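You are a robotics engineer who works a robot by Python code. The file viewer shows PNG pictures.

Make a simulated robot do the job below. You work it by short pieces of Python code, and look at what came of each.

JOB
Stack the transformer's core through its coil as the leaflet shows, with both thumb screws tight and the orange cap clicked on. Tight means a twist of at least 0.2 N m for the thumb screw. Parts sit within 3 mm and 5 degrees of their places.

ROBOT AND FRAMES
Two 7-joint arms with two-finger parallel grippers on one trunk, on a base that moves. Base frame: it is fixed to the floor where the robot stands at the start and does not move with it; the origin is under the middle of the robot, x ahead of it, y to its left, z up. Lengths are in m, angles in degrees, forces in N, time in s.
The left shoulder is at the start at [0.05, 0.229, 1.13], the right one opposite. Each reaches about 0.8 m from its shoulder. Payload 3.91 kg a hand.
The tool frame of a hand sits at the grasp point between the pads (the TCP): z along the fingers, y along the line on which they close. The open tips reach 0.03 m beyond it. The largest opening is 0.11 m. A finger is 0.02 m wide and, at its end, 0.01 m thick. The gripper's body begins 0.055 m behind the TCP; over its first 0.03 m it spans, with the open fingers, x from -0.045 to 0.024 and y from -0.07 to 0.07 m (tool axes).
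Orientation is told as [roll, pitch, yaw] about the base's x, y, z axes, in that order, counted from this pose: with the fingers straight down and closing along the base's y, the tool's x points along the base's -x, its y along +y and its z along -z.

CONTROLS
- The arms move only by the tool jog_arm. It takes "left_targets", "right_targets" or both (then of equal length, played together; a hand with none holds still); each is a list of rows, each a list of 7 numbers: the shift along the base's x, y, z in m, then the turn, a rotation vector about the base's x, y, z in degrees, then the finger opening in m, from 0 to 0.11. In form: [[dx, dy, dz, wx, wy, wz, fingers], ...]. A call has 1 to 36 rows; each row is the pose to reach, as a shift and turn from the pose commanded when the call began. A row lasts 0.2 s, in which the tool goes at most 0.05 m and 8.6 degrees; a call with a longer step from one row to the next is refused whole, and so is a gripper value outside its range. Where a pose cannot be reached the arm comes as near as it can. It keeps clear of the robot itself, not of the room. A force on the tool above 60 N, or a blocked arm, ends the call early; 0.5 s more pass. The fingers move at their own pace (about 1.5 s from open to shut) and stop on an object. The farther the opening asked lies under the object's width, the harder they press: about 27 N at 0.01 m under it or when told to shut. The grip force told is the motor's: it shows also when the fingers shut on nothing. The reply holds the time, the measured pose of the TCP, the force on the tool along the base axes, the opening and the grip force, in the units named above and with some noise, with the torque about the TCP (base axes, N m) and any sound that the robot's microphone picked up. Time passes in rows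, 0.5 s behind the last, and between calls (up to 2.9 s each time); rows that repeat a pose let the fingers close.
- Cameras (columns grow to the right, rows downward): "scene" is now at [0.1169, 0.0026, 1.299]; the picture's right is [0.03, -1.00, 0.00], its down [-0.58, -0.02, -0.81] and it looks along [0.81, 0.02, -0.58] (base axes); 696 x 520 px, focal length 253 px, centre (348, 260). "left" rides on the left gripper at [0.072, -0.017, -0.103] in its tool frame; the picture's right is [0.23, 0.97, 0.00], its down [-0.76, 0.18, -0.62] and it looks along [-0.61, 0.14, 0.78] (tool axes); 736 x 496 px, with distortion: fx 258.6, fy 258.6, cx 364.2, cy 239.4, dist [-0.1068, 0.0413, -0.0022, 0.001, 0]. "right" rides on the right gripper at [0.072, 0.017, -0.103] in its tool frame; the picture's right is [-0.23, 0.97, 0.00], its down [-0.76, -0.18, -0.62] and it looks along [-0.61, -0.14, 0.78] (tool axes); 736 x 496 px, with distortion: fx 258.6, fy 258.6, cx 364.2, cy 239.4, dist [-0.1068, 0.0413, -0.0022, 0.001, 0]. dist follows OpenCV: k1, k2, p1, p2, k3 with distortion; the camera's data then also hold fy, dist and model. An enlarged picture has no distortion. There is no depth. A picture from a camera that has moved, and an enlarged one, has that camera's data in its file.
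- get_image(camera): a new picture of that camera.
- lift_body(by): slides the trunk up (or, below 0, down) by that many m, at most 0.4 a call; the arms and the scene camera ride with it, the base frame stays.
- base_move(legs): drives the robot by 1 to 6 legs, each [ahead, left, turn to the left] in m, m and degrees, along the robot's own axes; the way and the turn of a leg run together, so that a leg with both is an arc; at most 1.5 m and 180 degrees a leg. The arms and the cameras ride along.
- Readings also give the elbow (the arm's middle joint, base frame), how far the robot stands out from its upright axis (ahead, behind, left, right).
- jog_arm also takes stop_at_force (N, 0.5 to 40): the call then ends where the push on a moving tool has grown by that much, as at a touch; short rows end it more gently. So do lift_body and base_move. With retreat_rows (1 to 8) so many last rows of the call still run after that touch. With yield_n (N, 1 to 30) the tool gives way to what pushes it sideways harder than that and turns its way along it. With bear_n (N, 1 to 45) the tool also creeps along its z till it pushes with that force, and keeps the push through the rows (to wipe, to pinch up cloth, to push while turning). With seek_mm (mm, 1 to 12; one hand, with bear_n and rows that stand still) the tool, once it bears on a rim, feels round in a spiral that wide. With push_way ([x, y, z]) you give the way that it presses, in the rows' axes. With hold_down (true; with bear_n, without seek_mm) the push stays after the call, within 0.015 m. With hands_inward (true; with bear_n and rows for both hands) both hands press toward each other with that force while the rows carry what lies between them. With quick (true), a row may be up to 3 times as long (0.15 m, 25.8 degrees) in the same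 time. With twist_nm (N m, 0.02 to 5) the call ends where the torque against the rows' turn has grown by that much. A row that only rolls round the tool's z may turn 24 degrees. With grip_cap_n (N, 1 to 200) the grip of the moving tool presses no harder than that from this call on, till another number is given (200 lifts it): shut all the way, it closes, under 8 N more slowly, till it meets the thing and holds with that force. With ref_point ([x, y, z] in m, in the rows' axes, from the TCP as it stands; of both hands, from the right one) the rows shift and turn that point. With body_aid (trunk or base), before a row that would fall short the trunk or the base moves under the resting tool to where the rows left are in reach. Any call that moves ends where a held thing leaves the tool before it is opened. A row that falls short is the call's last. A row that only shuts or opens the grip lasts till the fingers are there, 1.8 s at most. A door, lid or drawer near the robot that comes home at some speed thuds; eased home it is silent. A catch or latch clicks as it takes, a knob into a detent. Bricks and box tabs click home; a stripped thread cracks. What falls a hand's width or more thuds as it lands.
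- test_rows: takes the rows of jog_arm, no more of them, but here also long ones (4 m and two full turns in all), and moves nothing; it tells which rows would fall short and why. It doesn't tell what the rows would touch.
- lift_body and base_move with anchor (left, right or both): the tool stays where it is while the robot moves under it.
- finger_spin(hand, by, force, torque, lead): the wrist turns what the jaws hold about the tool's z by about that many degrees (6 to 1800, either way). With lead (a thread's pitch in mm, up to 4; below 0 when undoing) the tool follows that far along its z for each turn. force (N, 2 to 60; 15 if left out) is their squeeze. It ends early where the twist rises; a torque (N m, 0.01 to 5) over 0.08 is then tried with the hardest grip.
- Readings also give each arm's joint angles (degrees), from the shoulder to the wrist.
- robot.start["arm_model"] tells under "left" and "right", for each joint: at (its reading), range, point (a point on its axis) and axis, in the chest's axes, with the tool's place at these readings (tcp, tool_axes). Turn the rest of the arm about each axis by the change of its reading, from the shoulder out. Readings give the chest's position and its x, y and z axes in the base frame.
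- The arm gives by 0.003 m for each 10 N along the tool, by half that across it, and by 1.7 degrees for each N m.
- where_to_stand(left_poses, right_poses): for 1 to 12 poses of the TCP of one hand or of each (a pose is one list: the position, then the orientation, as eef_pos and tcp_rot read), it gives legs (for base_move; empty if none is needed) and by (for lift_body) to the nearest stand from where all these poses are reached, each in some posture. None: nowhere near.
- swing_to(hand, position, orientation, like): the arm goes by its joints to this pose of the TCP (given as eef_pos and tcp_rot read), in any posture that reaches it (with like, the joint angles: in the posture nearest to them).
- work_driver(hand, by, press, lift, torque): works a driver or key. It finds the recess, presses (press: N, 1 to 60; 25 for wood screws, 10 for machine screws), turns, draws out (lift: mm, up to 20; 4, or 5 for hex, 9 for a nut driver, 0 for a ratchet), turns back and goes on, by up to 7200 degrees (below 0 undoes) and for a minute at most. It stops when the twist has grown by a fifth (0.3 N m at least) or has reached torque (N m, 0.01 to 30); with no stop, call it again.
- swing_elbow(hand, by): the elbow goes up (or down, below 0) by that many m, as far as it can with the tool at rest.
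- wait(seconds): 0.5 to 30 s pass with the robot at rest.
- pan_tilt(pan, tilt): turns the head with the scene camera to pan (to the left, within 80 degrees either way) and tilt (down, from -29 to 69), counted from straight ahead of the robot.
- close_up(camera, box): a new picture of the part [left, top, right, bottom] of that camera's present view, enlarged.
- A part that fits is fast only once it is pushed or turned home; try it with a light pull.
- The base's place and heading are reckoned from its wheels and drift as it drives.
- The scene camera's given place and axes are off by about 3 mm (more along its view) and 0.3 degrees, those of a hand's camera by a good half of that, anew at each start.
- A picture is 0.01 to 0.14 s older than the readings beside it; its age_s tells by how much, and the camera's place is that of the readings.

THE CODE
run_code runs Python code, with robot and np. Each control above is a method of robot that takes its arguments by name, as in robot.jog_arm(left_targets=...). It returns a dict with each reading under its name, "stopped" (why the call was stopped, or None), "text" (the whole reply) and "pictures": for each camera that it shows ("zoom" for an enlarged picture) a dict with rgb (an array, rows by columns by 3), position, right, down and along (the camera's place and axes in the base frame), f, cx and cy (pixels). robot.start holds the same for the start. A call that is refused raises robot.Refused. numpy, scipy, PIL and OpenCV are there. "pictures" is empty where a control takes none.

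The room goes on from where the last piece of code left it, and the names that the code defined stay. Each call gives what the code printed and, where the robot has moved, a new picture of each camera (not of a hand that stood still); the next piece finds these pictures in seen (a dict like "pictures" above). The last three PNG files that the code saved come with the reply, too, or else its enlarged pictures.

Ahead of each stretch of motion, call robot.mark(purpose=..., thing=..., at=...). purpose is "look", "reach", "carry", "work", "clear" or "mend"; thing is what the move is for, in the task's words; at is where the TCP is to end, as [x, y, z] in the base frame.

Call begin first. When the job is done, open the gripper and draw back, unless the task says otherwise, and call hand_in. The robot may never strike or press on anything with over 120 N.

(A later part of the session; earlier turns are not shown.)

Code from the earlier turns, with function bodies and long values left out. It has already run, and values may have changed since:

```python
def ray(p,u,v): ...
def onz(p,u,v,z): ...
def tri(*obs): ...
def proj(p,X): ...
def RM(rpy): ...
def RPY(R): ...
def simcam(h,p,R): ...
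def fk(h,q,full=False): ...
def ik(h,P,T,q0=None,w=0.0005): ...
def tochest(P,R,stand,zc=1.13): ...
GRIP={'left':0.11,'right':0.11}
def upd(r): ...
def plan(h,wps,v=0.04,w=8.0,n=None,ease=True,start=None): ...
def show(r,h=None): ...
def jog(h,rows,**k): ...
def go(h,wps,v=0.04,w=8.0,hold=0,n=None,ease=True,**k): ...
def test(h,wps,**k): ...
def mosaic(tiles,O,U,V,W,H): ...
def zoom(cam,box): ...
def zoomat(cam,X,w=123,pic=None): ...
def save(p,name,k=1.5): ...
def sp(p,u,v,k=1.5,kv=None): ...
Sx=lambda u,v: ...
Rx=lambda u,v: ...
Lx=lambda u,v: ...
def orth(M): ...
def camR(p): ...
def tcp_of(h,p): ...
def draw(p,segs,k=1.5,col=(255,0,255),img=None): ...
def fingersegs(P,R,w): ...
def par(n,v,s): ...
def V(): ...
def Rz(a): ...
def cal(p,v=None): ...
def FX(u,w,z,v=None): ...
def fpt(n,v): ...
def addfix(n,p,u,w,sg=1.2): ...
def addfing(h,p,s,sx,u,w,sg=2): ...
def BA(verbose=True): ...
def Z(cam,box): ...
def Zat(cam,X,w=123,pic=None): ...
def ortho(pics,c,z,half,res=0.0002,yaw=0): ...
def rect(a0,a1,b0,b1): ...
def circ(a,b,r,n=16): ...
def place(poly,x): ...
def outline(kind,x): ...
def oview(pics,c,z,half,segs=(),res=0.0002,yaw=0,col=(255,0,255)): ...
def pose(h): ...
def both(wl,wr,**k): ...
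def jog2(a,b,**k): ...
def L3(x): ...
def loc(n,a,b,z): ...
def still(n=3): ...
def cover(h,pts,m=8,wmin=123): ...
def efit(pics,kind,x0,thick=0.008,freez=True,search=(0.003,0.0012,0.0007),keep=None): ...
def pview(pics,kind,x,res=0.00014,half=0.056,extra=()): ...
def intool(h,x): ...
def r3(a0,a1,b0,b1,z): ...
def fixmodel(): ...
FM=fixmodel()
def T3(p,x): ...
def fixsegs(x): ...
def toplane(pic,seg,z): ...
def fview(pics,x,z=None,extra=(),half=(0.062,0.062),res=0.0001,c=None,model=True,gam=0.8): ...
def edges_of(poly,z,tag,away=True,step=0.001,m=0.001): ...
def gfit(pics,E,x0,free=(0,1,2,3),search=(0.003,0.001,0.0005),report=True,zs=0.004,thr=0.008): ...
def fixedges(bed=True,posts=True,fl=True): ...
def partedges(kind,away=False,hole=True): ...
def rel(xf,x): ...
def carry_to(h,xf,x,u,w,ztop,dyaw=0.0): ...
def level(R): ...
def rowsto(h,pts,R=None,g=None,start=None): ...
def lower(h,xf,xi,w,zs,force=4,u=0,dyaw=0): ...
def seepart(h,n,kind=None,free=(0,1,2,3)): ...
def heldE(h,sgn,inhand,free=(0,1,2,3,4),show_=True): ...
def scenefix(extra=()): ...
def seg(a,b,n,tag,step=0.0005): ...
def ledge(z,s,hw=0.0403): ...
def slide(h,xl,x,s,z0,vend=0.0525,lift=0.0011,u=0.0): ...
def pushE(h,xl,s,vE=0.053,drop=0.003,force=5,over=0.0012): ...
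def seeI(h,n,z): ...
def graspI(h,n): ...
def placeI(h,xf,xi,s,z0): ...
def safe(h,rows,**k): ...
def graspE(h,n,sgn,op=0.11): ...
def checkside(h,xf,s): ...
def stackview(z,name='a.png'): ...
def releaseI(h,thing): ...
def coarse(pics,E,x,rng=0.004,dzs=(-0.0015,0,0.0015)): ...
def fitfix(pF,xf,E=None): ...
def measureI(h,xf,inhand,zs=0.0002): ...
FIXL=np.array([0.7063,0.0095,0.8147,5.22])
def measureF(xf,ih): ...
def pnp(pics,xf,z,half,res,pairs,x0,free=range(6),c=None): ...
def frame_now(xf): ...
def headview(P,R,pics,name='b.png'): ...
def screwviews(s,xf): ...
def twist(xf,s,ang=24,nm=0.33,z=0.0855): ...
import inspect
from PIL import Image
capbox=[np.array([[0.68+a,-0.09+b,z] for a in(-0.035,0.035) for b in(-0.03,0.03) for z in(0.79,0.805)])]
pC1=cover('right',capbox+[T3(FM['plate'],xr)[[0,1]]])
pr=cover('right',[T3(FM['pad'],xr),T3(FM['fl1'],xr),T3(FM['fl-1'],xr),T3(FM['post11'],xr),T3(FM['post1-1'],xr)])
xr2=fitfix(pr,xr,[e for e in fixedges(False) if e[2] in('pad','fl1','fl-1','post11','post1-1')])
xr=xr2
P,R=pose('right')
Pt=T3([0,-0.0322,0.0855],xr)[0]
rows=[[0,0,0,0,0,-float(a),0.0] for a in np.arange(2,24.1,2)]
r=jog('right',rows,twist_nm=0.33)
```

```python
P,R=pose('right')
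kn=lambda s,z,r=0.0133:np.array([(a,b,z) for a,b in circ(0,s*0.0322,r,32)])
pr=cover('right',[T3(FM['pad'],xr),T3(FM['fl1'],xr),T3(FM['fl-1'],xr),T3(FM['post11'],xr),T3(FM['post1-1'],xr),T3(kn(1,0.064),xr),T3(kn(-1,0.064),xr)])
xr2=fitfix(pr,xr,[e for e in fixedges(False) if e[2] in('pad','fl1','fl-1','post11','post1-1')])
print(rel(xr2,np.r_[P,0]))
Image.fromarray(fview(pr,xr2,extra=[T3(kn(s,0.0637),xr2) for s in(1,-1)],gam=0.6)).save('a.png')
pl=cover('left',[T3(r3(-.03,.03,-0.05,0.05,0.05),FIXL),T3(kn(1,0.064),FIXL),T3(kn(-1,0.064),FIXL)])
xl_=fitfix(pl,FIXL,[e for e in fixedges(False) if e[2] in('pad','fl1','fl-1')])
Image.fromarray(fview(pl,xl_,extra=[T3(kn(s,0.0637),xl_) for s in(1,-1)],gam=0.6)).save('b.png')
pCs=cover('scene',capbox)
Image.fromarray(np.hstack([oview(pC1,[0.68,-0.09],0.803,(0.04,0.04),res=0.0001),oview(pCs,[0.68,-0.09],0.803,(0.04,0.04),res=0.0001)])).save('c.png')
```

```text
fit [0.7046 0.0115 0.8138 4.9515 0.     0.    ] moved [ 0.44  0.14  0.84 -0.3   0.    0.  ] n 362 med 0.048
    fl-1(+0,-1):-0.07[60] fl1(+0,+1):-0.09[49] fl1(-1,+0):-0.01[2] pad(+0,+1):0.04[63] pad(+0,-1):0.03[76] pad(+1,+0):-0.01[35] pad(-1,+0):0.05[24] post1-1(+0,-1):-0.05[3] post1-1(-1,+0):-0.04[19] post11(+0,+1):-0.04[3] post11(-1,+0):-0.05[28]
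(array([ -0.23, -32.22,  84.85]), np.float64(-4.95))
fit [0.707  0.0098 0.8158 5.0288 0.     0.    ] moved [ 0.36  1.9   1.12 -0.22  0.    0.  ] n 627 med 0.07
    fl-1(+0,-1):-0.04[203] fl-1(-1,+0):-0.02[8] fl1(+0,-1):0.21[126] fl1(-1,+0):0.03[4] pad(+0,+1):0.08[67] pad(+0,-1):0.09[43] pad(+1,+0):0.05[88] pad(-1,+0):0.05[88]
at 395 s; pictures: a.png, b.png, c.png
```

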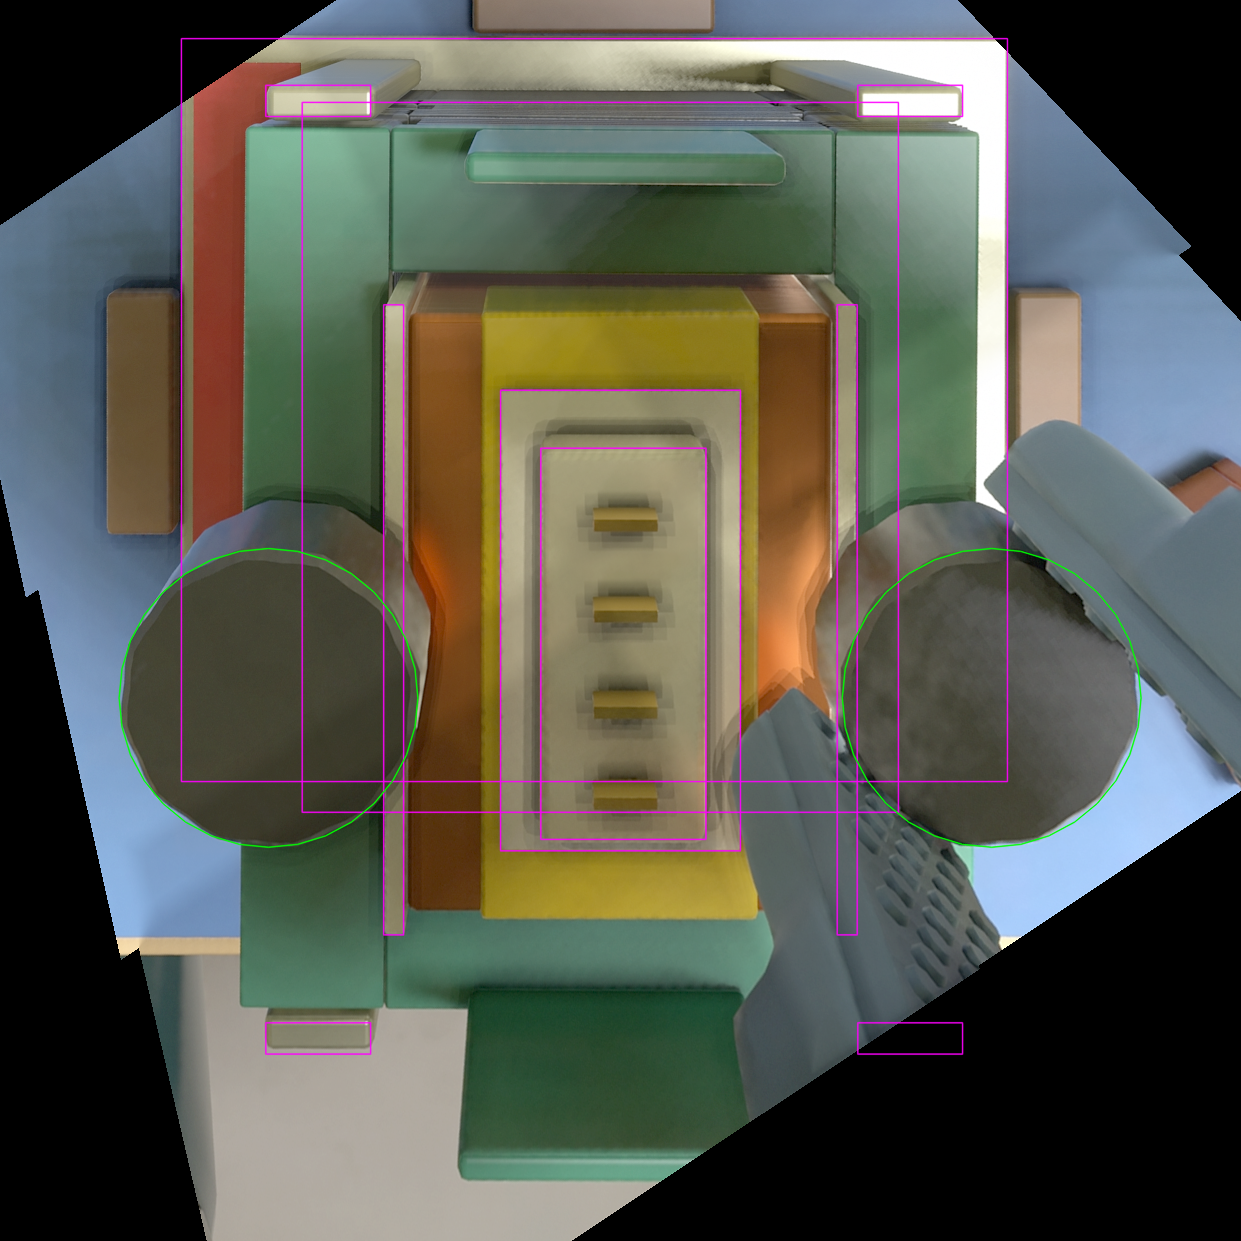

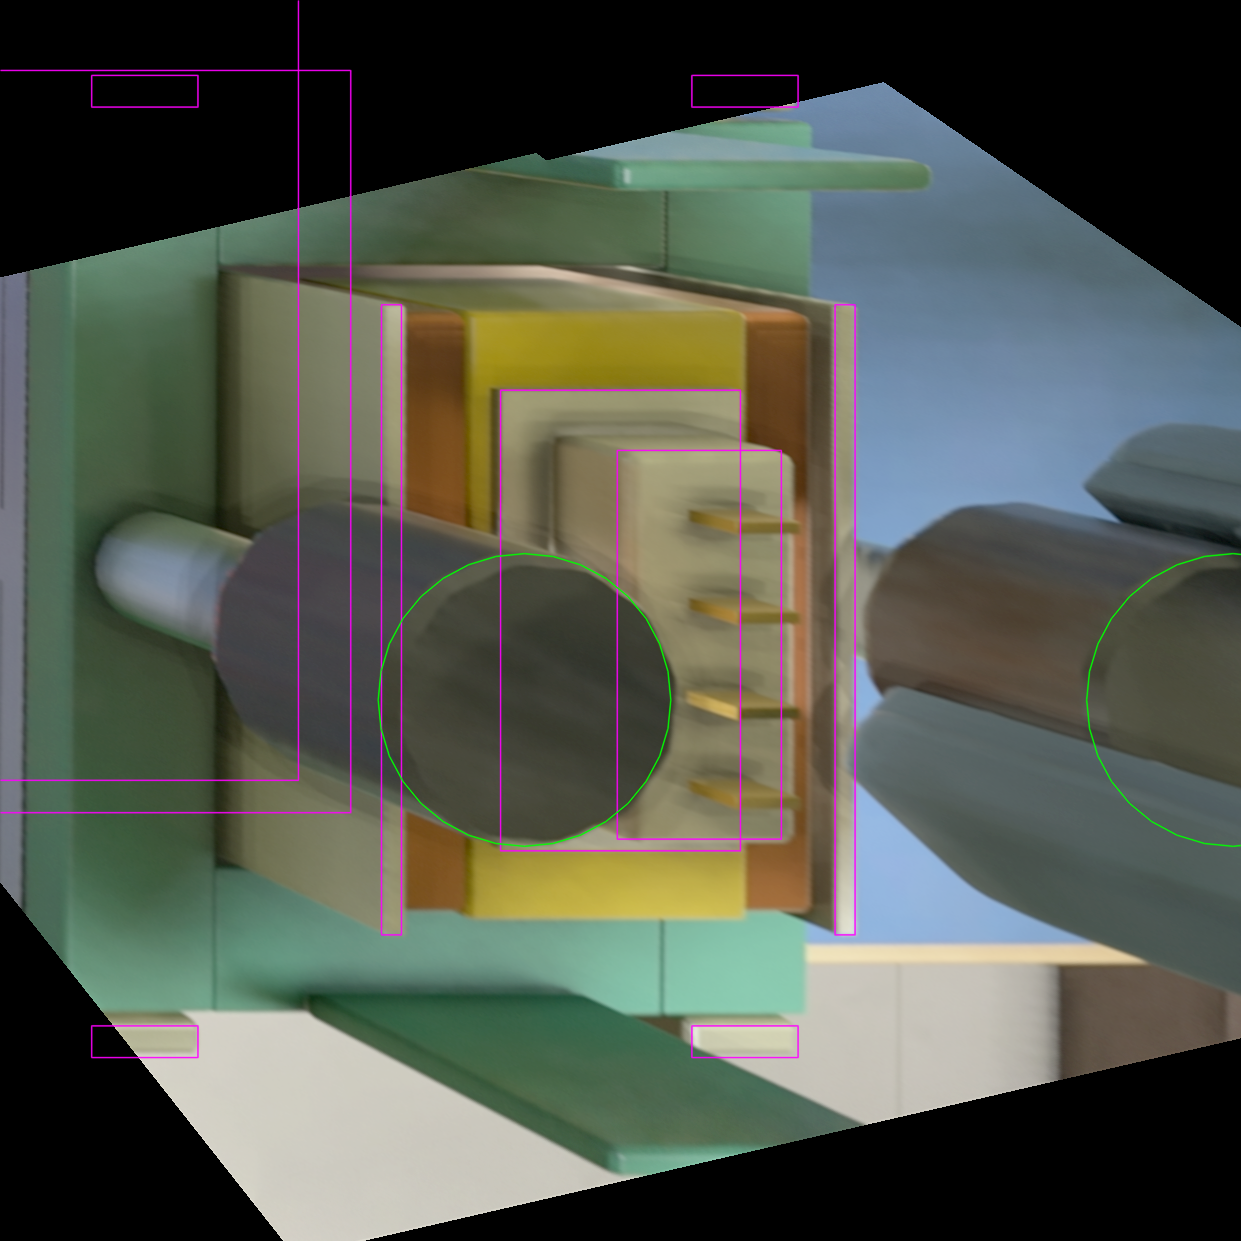

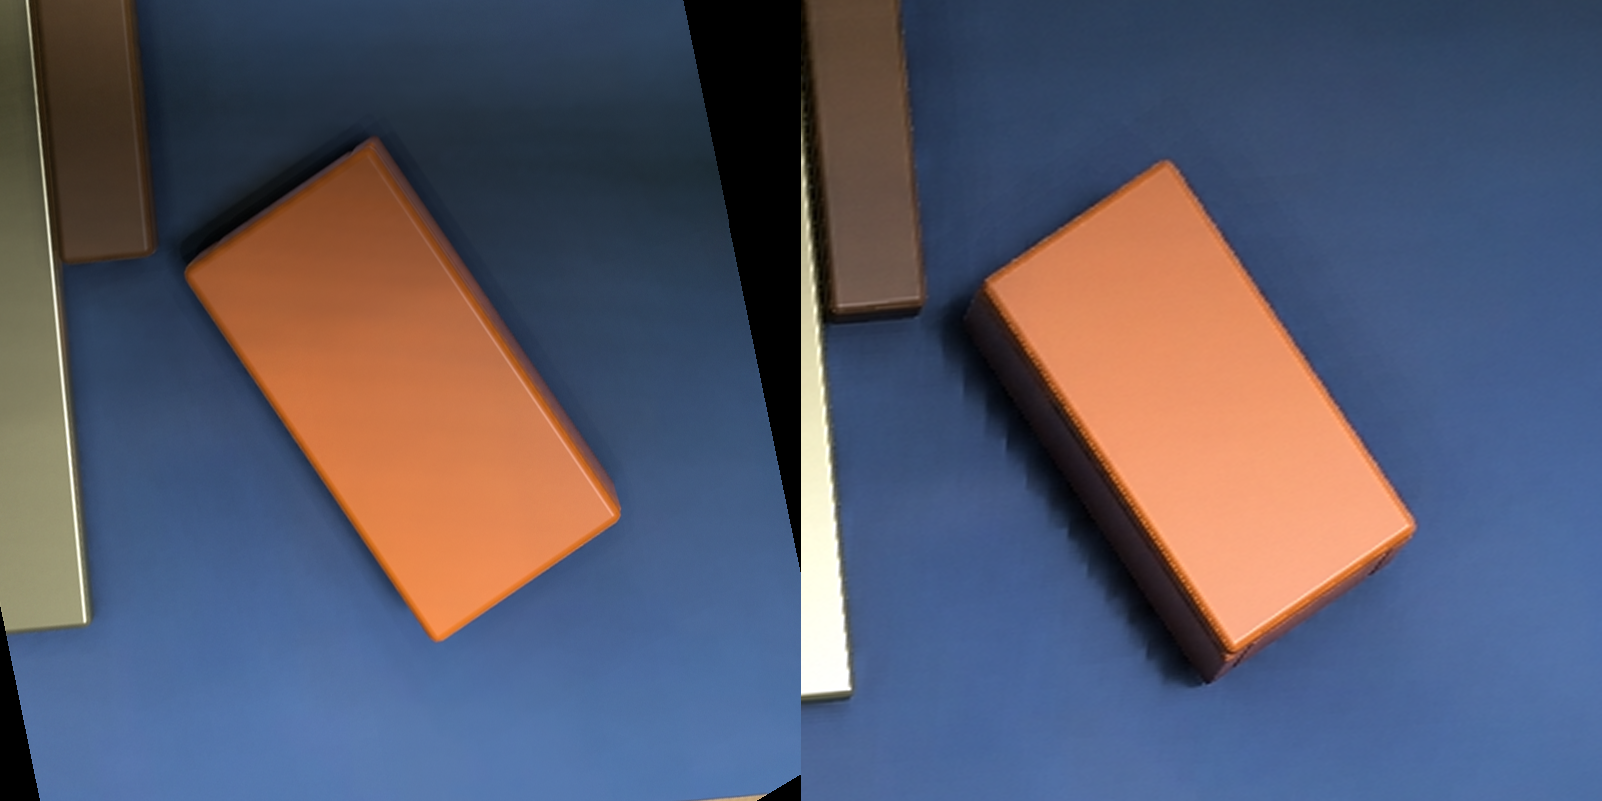

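```python
xr=xr2;P,R=pose('right')
H=np.array([0.6805,-0.0905,0.850])
rows0=[[0,0,0,0,0,0,0.034]];GRIP['right']=0.034
rows1=plan('right',[(P+[0,0,0.014],None,0.034),(P+[-0.004,-0.012,0.022],[0,0,-116],0.045),([0.685,-0.078,0.917],[0,0,-66],0.056),([0.6808,-0.090,0.888],[0,0,-56],0.056),(H,[0,0,-56],0.056)],start=(P,R),v=0.03)
print(np.round(rows1,3));print(robot.test_rows(right_targets=rows0+rows1+[L3(np.r_[np.array(rows1[-1][:3])+[0,0,-0.025],rows1[-1][3:]])])['text'])
```

```text
[[ 0.     0.     0.014  0.     0.     0.     0.034]
 [-0.002 -0.006  0.02   0.118 -0.051  6.815  0.045]
 [-0.005 -0.014  0.022  0.211 -0.087 14.153  0.056]
 [-0.007 -0.021  0.022  0.216 -0.073 21.491  0.056]
 [-0.01  -0.027  0.022  0.222 -0.059 28.83   0.056]
 [-0.012 -0.033  0.021  0.226 -0.045 36.168  0.056]
 [-0.015 -0.04   0.021  0.231 -0.031 43.507  0.056]
 [-0.018 -0.046  0.02   0.234 -0.016 50.846  0.056]
 [-0.021 -0.053  0.019  0.237 -0.001 58.184  0.056]
 [-0.024 -0.062  0.013  0.24   0.014 65.523  0.056]
 [-0.026 -0.069 -0.013  0.241  0.028 72.102  0.056]
 [-0.027 -0.07  -0.037  0.241  0.028 72.102  0.056]
 [-0.027 -0.07  -0.049  0.241  0.028 72.102  0.056]]
every row is in reach
at 395 s; pictures: scene
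```

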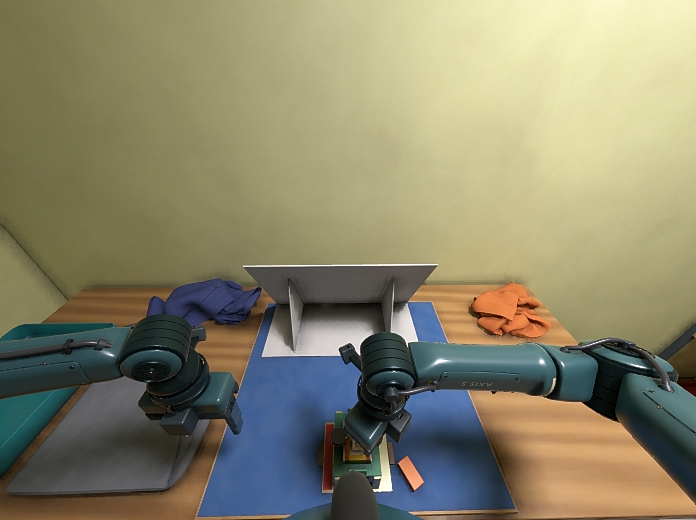

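```python
robot.mark(purpose='clear',thing='right thumb screw',at=L3(P+[0,0,0.014]))
r=jog('right',rows0)
robot.mark(purpose='reach',thing='orange cap',at=L3(H))
r=jog('right',rows1)
pC2=cover('right',capbox+[np.array([[0.715,-0.055,0.795]])]);P,R=pose('right');print(P,RPY(R))
Image.fromarray(oview(pC2,[0.68,-0.09],0.803,(0.045,0.045),res=0.0001)).save('a.png')
```

```text
right [0.7073, -0.023, 0.9011] [0.0, -0.3, -128.8] F [0.3, -0.1, 0.2] T [-0.01, 0.0, -0.01] w 0.0335 gf 0.0 q [59.8, 25.7, -84.8, 120.5, -117.5, 96.5, 44.9]
t 395.7 stopped None
["right joints allow a turn about the tool's z of: [140.0, -230.0]"]
right [0.6816, -0.0924, 0.8518] [-0.1, 0.0, -56.5] F [-0.3, -0.2, 0.0] T [-0.01, 0.01, -0.01] w 0.0559 gf 0.2 q [61.0, 39.7, -98.2, 128.0, -124.1, 83.7, -27.4]
t 398.7 stopped None
["right joints allow a turn about the tool's z of: [230.0, -170.0]"]
[ 0.6802 -0.0908  0.8508] [  0.011    0.013  -56.7068]
at 399 s; pictures: scene, right, a.png
```

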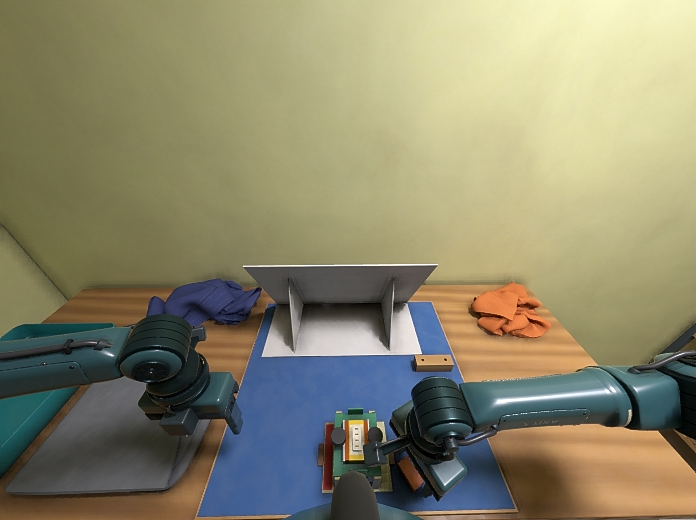

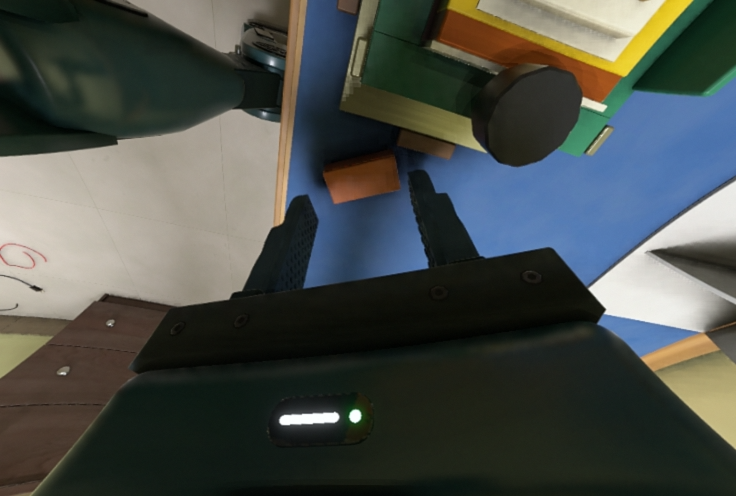

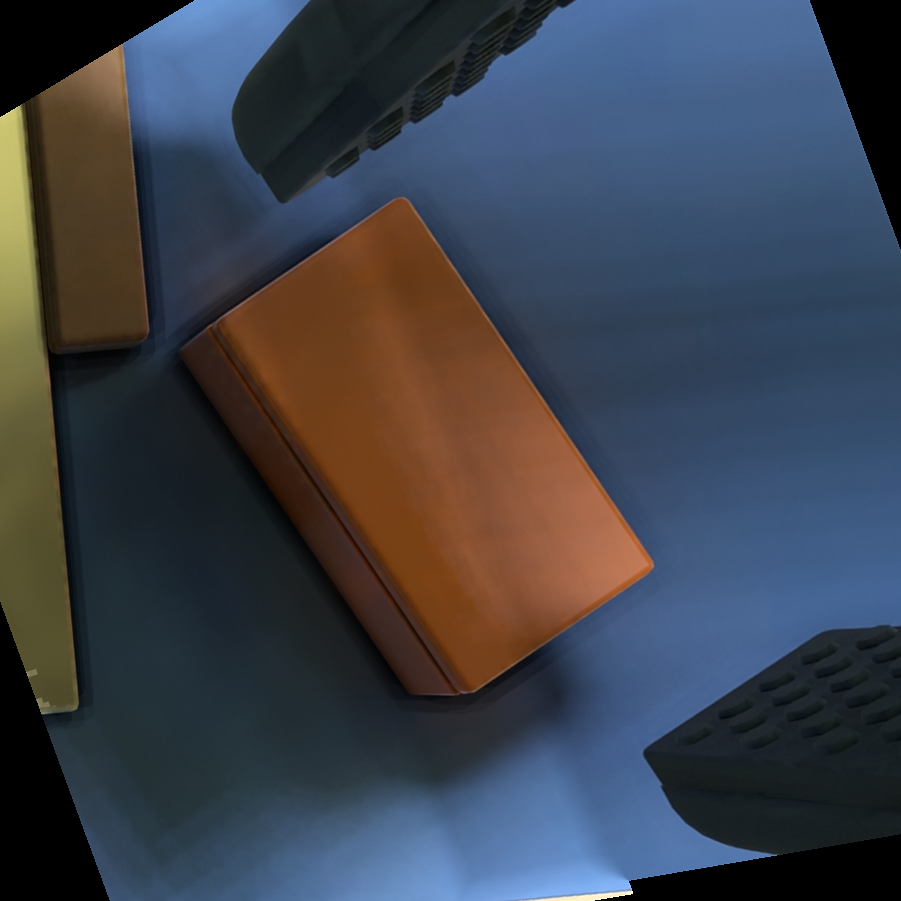

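```python
def raysof(pics,c,z,half,px,res=0.0001):
    img,tp,fp=ortho(pics,c,z,half,res,0);o=cal(pics[0])['position'];return [(o,fp(*p)) for p in px]
A1=raysof(pC1,[0.68,-0.09],0.803,(0.04,0.04),[(371,137),(183,269),(438,645),(625,517)])
As=raysof(pCs,[0.68,-0.09],0.803,(0.04,0.04),[(366,157),(180,284),(430,660),(618,529)])
A2=raysof(pC2,[0.68,-0.09],0.803,(0.045,0.045),[(404,194),(214,324),(464,698),(657,568)])
def tr(*rs):
    A=np.zeros((3,3));b=np.zeros(3)
    for o,x in rs:
        d=(x-o)/np.linalg.norm(x-o);M=np.eye(3)-np.outer(d,d);A+=M;b+=M@o
    return np.linalg.solve(A,b)
for nm,L in(('12',(A1,A2)),('1s',(A1,As)),('2s',(A2,As))):
    X=np.array([tr(*rs) for rs in zip(*L)]);print(nm,X.mean(0),X[:,2],np.linalg.norm(X-np.roll(X,1,0),axis=1)*1e3,np.degrees(np.arctan2(*(X[0]+X[1]-X[2]-X[3])[[1,0]])))
print('cams',A1[0][0],A2[0][0],As[0][0])
# bottom corners in view 2
B=raysof(pC2,[0.68,-0.09],0.803,(0.045,0.045),[(178,351),(410,695)])
X=np.array([tr(*rs) for rs in zip(A1,A2)])
for (o,x),t in zip(B,X[[1,2]]):
    d=x-o;k=((t-o)[:2]@d[:2])/(d[:2]@d[:2]);print('bottom',o+k*d,t)
print('cleat',tr(raysof(pC1,[0.68,-0.09],0.803,(0.04,0.04),[(155,254)])[0],raysof(pC2,[0.68,-0.09],0.803,(0.045,0.045),[(149,338)])[0]))
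print('plate',tr(raysof(pC1,[0.68,-0.09],0.803,(0.04,0.04),[(90,623)])[0],raysof(pC2,[0.68,-0.09],0.803,(0.045,0.045),[(79,711)])[0]))
import os;print([f for f in os.listdir('.') if f.endswith('.png')][:40])
```

```text
12 [ 0.6805 -0.0901  0.8   ] [0.8002 0.8    0.7993 0.8006] [46.0699 23.3493 46.1896 23.1985] 33.96572133722657
1s [ 0.6802 -0.0904  0.7999] [0.7986 0.8003 0.8002 0.8005] [45.857  23.2177 45.711  22.9639] 33.76791453201822
2s [ 0.6813 -0.0909  0.7968] [0.7979 0.7923 0.7977 0.7994] [45.8978 22.07   46.9765 22.9205] 32.358642482674576
cams [ 0.7214 -0.096   1.0057] [ 0.6565 -0.0203  0.9533] [0.5177 0.0149 1.3787]
bottom [ 0.6934 -0.0673  0.7872] [ 0.693  -0.0676  0.8   ]
bottom [ 0.6554 -0.0935  0.7858] [ 0.6548 -0.0935  0.7993]
cleat [ 0.6935 -0.0634  0.7913]
plate [ 0.6534 -0.0562  0.7886]
['leaf_a.png', 'fx.png', 'leaf.png', 'a.png', 'c.png', 'leaf_b.png', 'leaf_d.png', 'leaf_c.png', 'b.png']
at 399 s; pictures: none, as the robot has not moved
```

```python
P,R=pose('right');G=np.array([0.6806,-0.0903,0.8230]);RG=RM([0,0,-56.1])
robot.mark(purpose='reach',thing='orange cap',at=L3(G))
rows=rowsto('right',[np.r_[G[:2],z] for z in(0.840,0.831,0.826,0.823)],RG,g=0.056,start=(P,R))
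r=safe('right',rows,stop_at_force=5)
P,R=pose('right');print(P,RPY(R))
pC3=cover('right',[np.array([[0.6805+a,-0.09+b,z] for a in(-0.032,0.032) for b in(-0.03,0.032) for z in(0.787,0.805)])])
xc=np.array([0.6805,-0.0901,0.800,33.9])
CAP=rect(-0.023,0.023,-0.0116,0.0116)
capseg=lambda x,h=0.013:[T3([(a,b,z) for a,b in CAP],x) for z in(0,-h)]
Image.fromarray(fview(pC3,xc,z=0.800,extra=capseg(xc),half=(0.045,0.035),model=False,gam=0.6)).save('a.png')
```

```text
right [0.6821, -0.0916, 0.8274] [-0.1, 0.0, -56.2] F [-1.4, -0.6, 1.4] T [0.03, -0.02, -0.03] w 0.0558 gf 0.0 q [58.7, 38.9, -99.9, 124.9, -127.3, 81.2, -28.5]
t 400.6 stopped stopped in row 4 (right hand): the force on the tool changed by as much as was asked; the commanded pose now lies on the row's line, as far along as the tool got
["right joints allow a turn about the tool's z of: [240.0, -170.0]", "stopped in row 4 (right hand): the force on the tool changed by as much as was asked; the commanded pose now lies on the row's line, as far along as the tool got"]
[ 0.6805 -0.09    0.8259] [  0.0129  -0.0149 -56.2183]
at 401 s; pictures: scene, right, a.png
```

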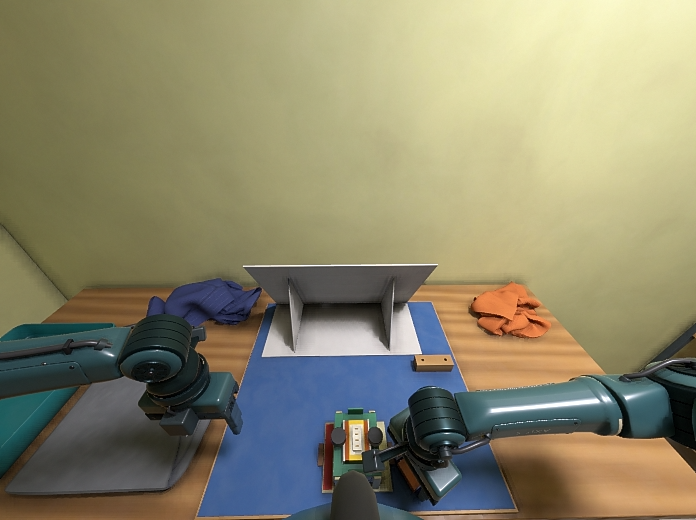

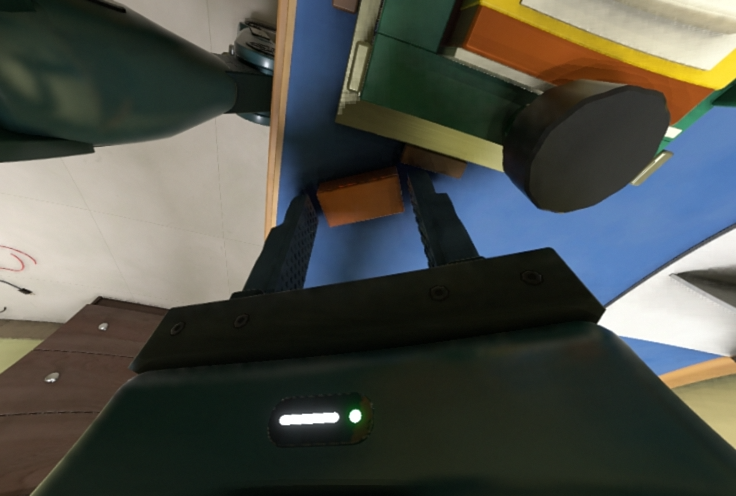

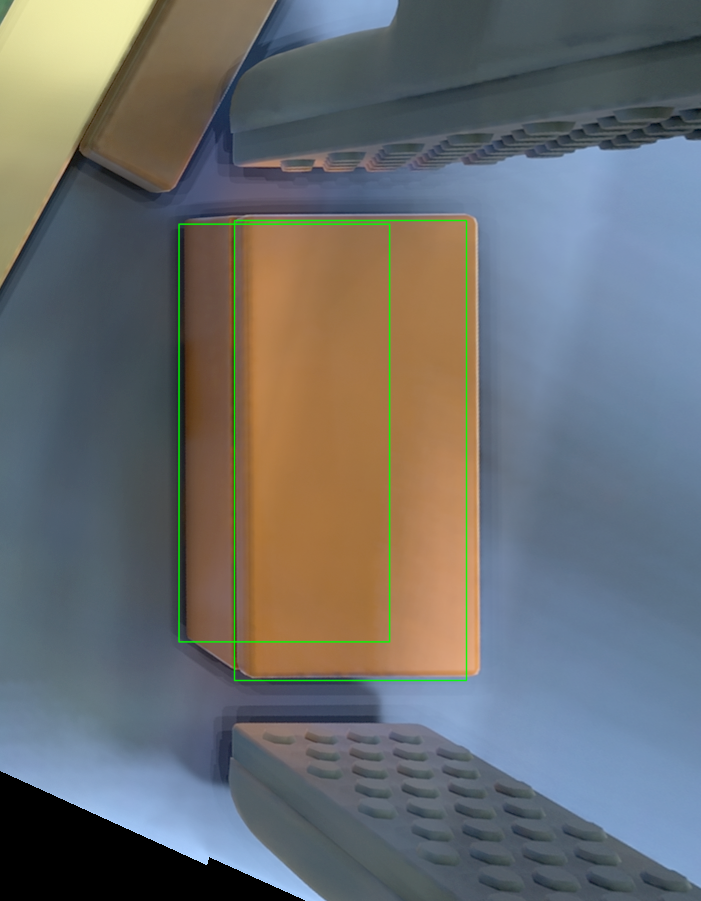

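```python
s1=cover('scene',[T3(kn(-1,0.064),xr),np.array([[0.68,-0.09,0.80]])])
Image.fromarray((255*(s1[0]['rgb']/255.)**0.7).astype(np.uint8)).save('a.png');print(len(s1))
l1=cover('left',[T3(kn(-1,0.064),xr)])
Image.fromarray((255*(l1[0]['rgb']/255.)**0.6).astype(np.uint8)).save('b.png')
z=Z('right',[370,125,493,208]);Image.fromarray((255*(z['rgb']/255.)**0.55).astype(np.uint8)).save('c.png')
A3=[]
img,tp,fp=ortho(pC3,xc,0.800,(0.045,0.035),0.0001,np.radians(xc[3]));o=cal(pC3[0])['position']
A3=[(o,fp(*p)) for p in[(477,213),(241,214),(243,677),(480,675)]]
for nm,L in(('13',(A1,A3)),('23',(A2,A3)),('123',(A1,A2,A3))):
    X=np.array([tr(*rs) for rs in zip(*L)]);print(nm,X.mean(0),X[:,2],np.linalg.norm(X-np.roll(X,1,0),axis=1)*1e3)
print('cleat',tr(raysof(pC1,[0.68,-0.09],0.803,(0.04,0.04),[(155,254)])[0],(o,fp(176,190))))
```

```text
1
13 [ 0.6809 -0.0901  0.8014] [0.8015 0.8013 0.801  0.802 ] [45.7271 23.2048 45.9024 22.9566]
23 [ 0.6796 -0.0857  0.8092] [0.8083 0.81   0.8104 0.808 ] [43.4876 22.9132 42.6733 23.5545]
123 [ 0.6808 -0.09    0.8009] [0.801  0.8008 0.8003 0.8014] [45.8059 23.2619 45.9937 23.0595]
cleat [ 0.6938 -0.0637  0.7934]
at 401 s; pictures: a.png, b.png, c.png
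```

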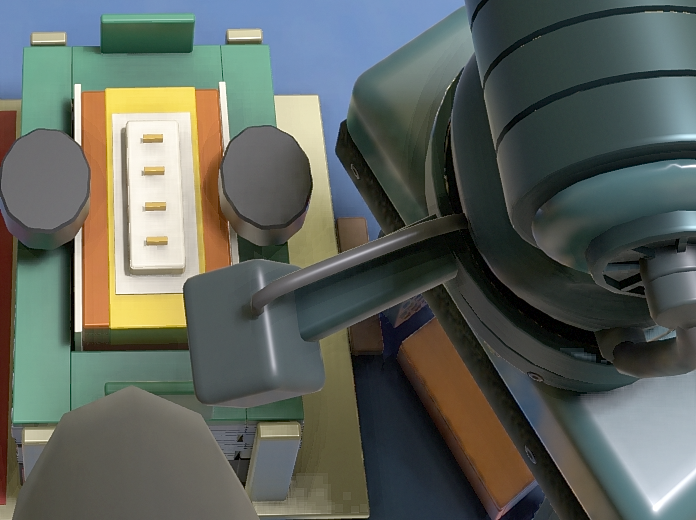

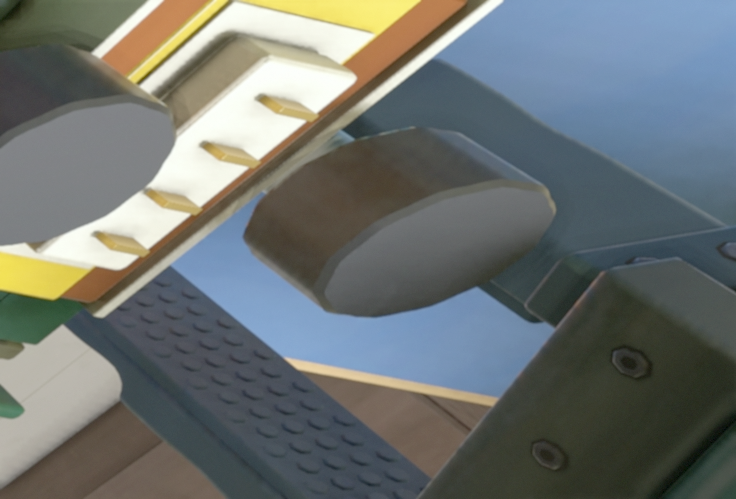

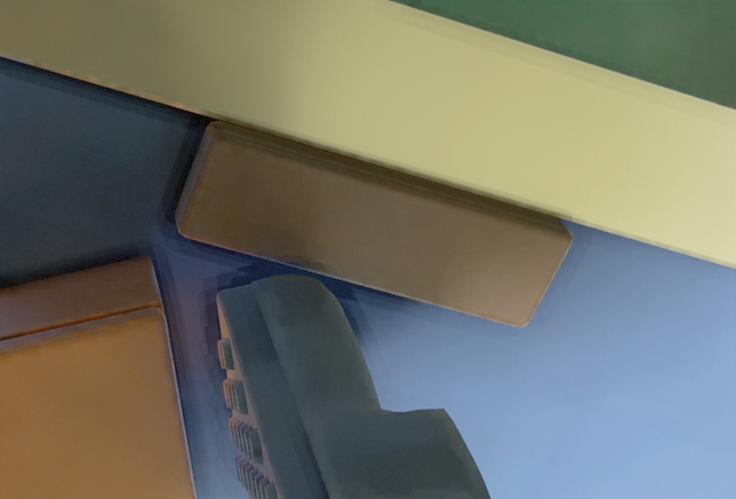

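```python
P,R=pose('right')
robot.mark(purpose='reach',thing='orange cap',at=L3(P))
r=jog('right',[[0,0,0,0,0,0,0.0]],grip_cap_n=200)
P,R=pose('right');print(P,RPY(R))
def capview(x=None,name='a.png',fit=True):
    P,R=pose('right');c=P+R@[0,0,0.025]
    pc=cover('right',[np.array([P+R@[a,b,z] for a in(-0.014,0.014) for b in(-0.026,0.026) for z in(0.022,0.04)])])
    return pc
pC4=capview()
xc=np.array([0.6809,-0.0901,0.8014,33.9]);CAP=rect(-0.0229,0.0229,-0.01155,0.01155)
Image.fromarray(fview(pC4,xc,z=xc[2],extra=capseg(xc),half=(0.035,0.025),res=0.00007,model=False,gam=0.6)).save('a.png')
```

```text
right [0.6821, -0.0915, 0.8274] [-0.1, 0.0, -56.2] F [0.2, -1.2, -0.7] T [-0.01, -0.02, 0.01] w 0.0443 gf 27.1 q [58.7, 38.9, -99.9, 124.9, -127.3, 81.2, -28.5]
t 401.8 stopped None
["right joints allow a turn about the tool's z of: [240.0, -170.0]"]
[ 0.6806 -0.0899  0.8259] [  0.0129  -0.0149 -56.2183]
at 402 s; pictures: scene, right, a.png
```

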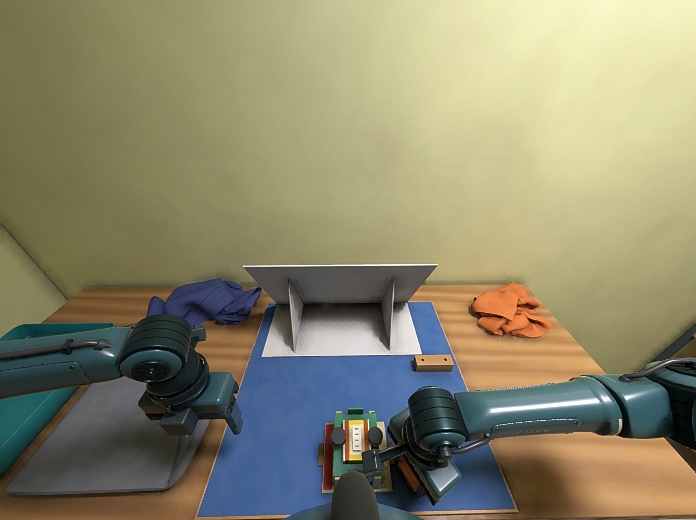

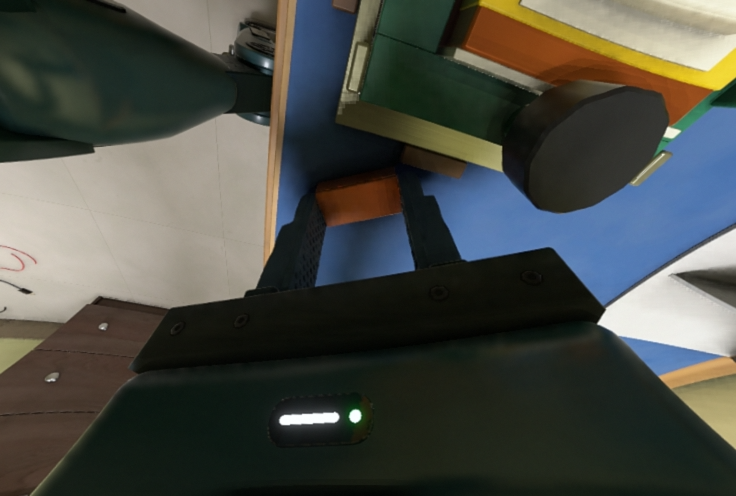

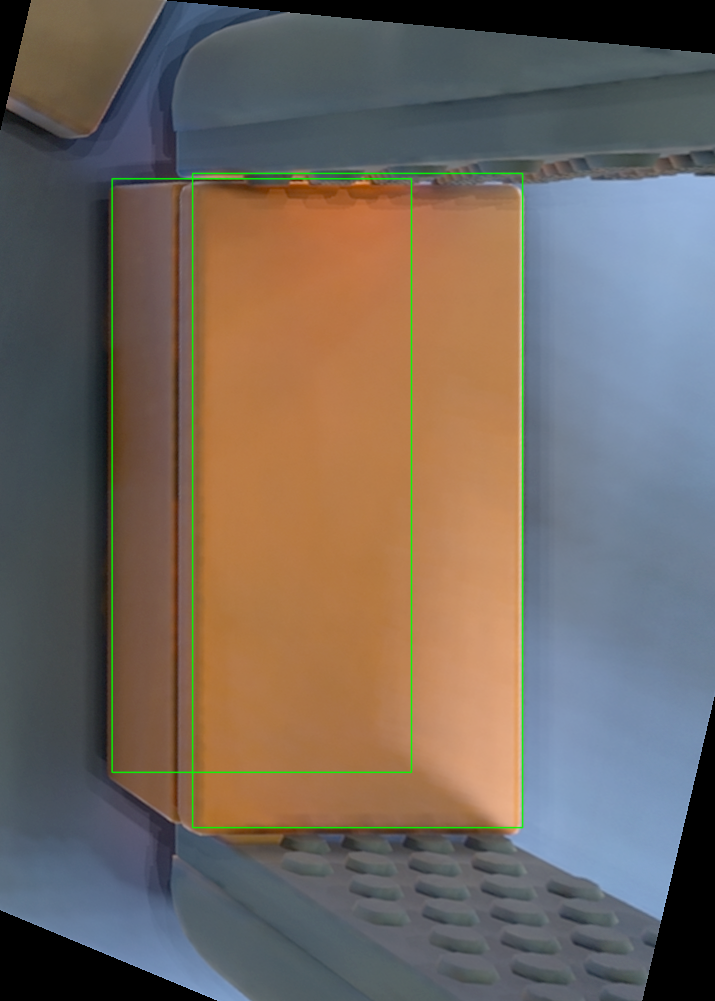

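```python
P,R=pose('right')
xc=np.r_[T3([-0.00055,0.0001,0],xc)[0],33.9];capT=R.T@(xc[:3]-P);print('cap top in tool',capT*1e3)
xf=np.array([0.7047,0.0110,0.8140,5.2])
Pt,Rt=carry_to('right',xf,xc,0,0,0.0635+0.013);print(Pt,RPY(Rt))
robot.mark(purpose='carry',thing='orange cap',at=L3(Pt))
rows=plan('right',[([P[0],P[1],0.893],None,0.0),([0.6825,-0.081,0.926],[0,0,-60],0.0),([0.698,-0.022,0.935],[0,0,-78],0.0),(Pt+[0,-0.0005,0.011],Rt,0.0),(Pt,Rt,0.0)],start=(P,R),v=0.03)
print(np.round(np.array(rows)[:,:3]+P,3))
r=safe('right',rows)
P,R=pose('right');print(P,RPY(R))
pr=cover('right',[T3(FM['pad'],xf),T3(FM['fl1'],xf),T3(FM['fl-1'],xf),T3(FM['post11'],xf),T3(FM['post-11'],xf),np.array([P+R@[a,b,z] for a in(-0.014,0.014) for b in(-0.026,0.026) for z in(0.022,0.04)])])
xr=fitfix(pr,xf,[e for e in fixedges(False) if e[2] in('fl1','fl-1','post11','post-11') or (e[2]=='pad')])
xc=np.r_[P+R@capT,RPY(R)[2]+90.1];print(rel(xr,xc))
Image.fromarray(fview(pr,xr,extra=capseg(xc),gam=0.7)).save('a.png')
```

```text
cap top in tool [-0.2023 -0.3859 24.515 ]
[0.7051 0.0112 0.915 ] [  0.0129  -0.0149 -84.9183]
[[ 0.681 -0.09   0.84 ]
 [ 0.681 -0.09   0.866]
 [ 0.681 -0.09   0.894]
 [ 0.682 -0.083  0.923]
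 [ 0.686 -0.067  0.931]
 [ 0.694 -0.039  0.934]
 [ 0.701 -0.011  0.934]
 [ 0.705  0.011  0.926]
 [ 0.705  0.011  0.915]]
right [0.7054, 0.0086, 0.9167] [-0.2, 0.3, -84.6] F [0.8, 0.7, -0.2] T [-0.01, 0.03, -0.02] w 0.0443 gf 26.8 q [65.6, 20.0, -87.6, 117.8, -113.0, 94.8, 5.0]
t 403.9 stopped None
["right joints allow a turn about the tool's z of: [180.0, -180.0]"]
[0.7054 0.009  0.915 ] [ -0.2139   0.396  -84.7697]
fit [0.7044 0.0093 0.8131 5.0757 0.     0.    ] moved [ 0.05 -0.04  0.06 -0.17  0.    0.  ] n 500 med 0.068
    fl-1(+0,-1):-0.06[5] fl-1(+1,+0):-0.28[2] fl-1(-1,+0):-0.08[4] fl1(+0,-1):0.15[119] fl1(+1,+0):0.15[4] fl1(-1,+0):0.21[6] pad(+0,+1):0.01[222] pad(+0,-1):-0.05[1] pad(+1,+0):0.03[43] pad(-1,+0):0.21[28] post-11(+0,-1):-0.23[6] post-11(-1,+0):0.01[38] post11(+0,-1):-0.30[3] post11(+1,+0):0.02[19]
(array([ 0.52, -0.49, 77.4 ]), np.float64(0.25))
at 404 s; pictures: scene, right, a.png
```

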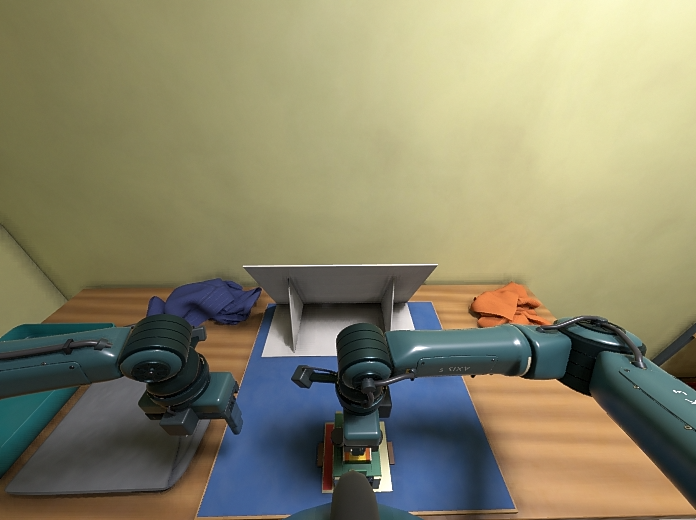

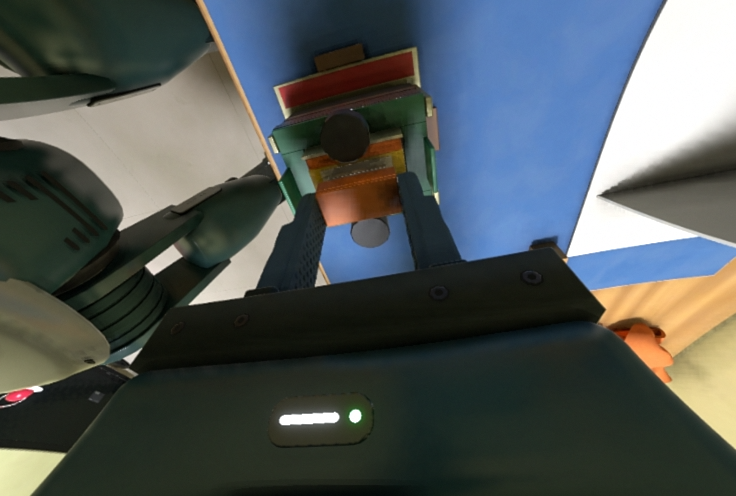

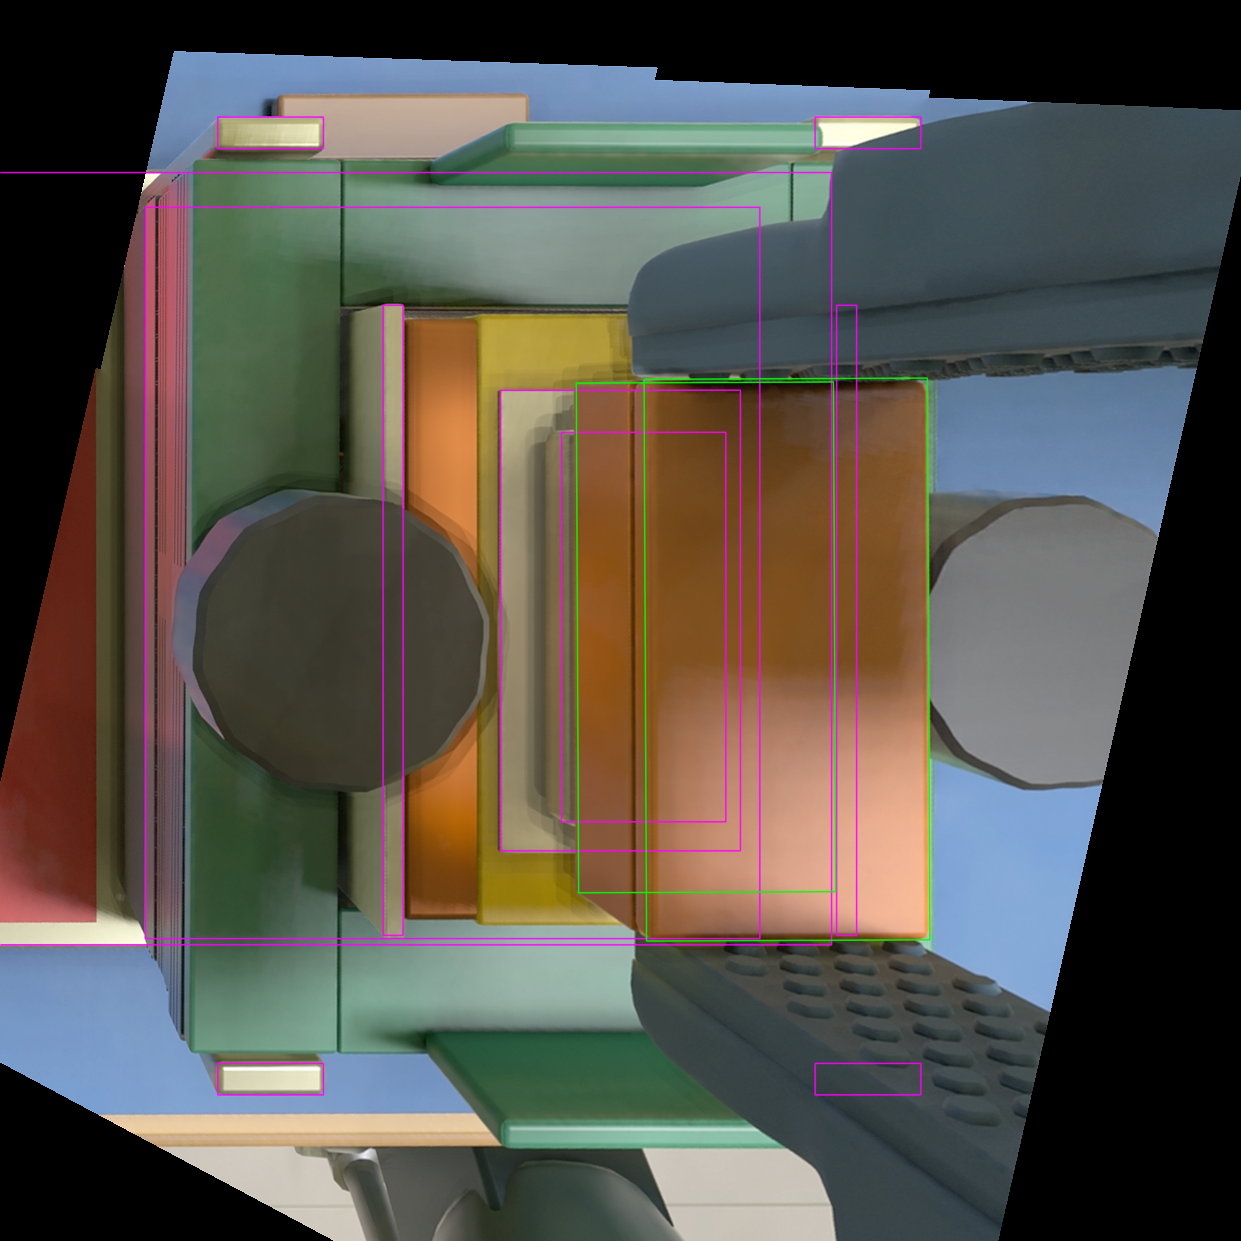

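```python
def sideviews(xr,xc):
    d,da=rel(xr,xc);d=d/1e3
    ps=cover('scene',[T3(r3(-0.035,0.03,-0.03,0.03,0.045),xr),T3(r3(-0.03,0.03,-0.03,0.03,0.08),xr)])
    xs=gfit(ps,[e for e in fixedges(False) if e[2] in('fl1','fl-1','post-11','post-1-1')],coarse(ps,[e for e in fixedges(False) if e[2] in('fl1','fl-1','post-11','post-1-1')],xr,dzs=(0,)),free=(0,1,3),search=(0.0006,0.0004))
    f=lambda x:capseg(np.r_[T3(d,x)[0],x[3]+da])
    i1=fview(ps,xs,extra=f(xs),half=(0.045,0.035),res=0.00009,gam=0.7)
    pl=cover('left',[T3(r3(-.035,.035,-0.03,0.03,0.05),FIXL),T3(r3(-.03,.03,-0.02,0.02,0.08),FIXL)])
    xl=fitfix(pl,FIXL,[e for e in fixedges(False) if e[2] in('pad','fl1','fl-1')])
    i2=fview(pl,xl,extra=f(xl),half=(0.045,0.05),res=0.00009,gam=0.7,c=T3([0,-0.015,0],xl)[0])
    Image.fromarray(np.hstack([i1,i2])).save('b.png');return ps,pl
ps,pl=sideviews(xr,xc)
```

```text
fit [0.7046 0.0103 0.8131 4.6623 0.     0.    ] moved [-0.02 -0.01  0.   -0.41  0.    0.  ] n 148 med 0.049
    fl-1(+0,-1):0.03[17] fl1(+0,+1):0.04[62] fl1(+0,-1):0.12[25] post-1-1(+0,-1):-0.00[3] post-1-1(+1,+0):0.01[19] post-11(+0,+1):-0.16[3] post-11(+1,+0):-0.01[19]
fit [0.707  0.0098 0.8159 5.1889 0.     0.    ] moved [-0.07  0.32  0.22 -0.06  0.    0.  ] n 393 med 0.05
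    fl-1(+0,-1):-0.01[60] fl1(+0,-1):0.06[90] fl1(-1,+0):-0.12[4] pad(+0,+1):0.16[68] pad(+0,-1):0.11[35] pad(+1,+0):0.02[79] pad(-1,+0):0.04[57]
at 404 s; pictures: b.png
```

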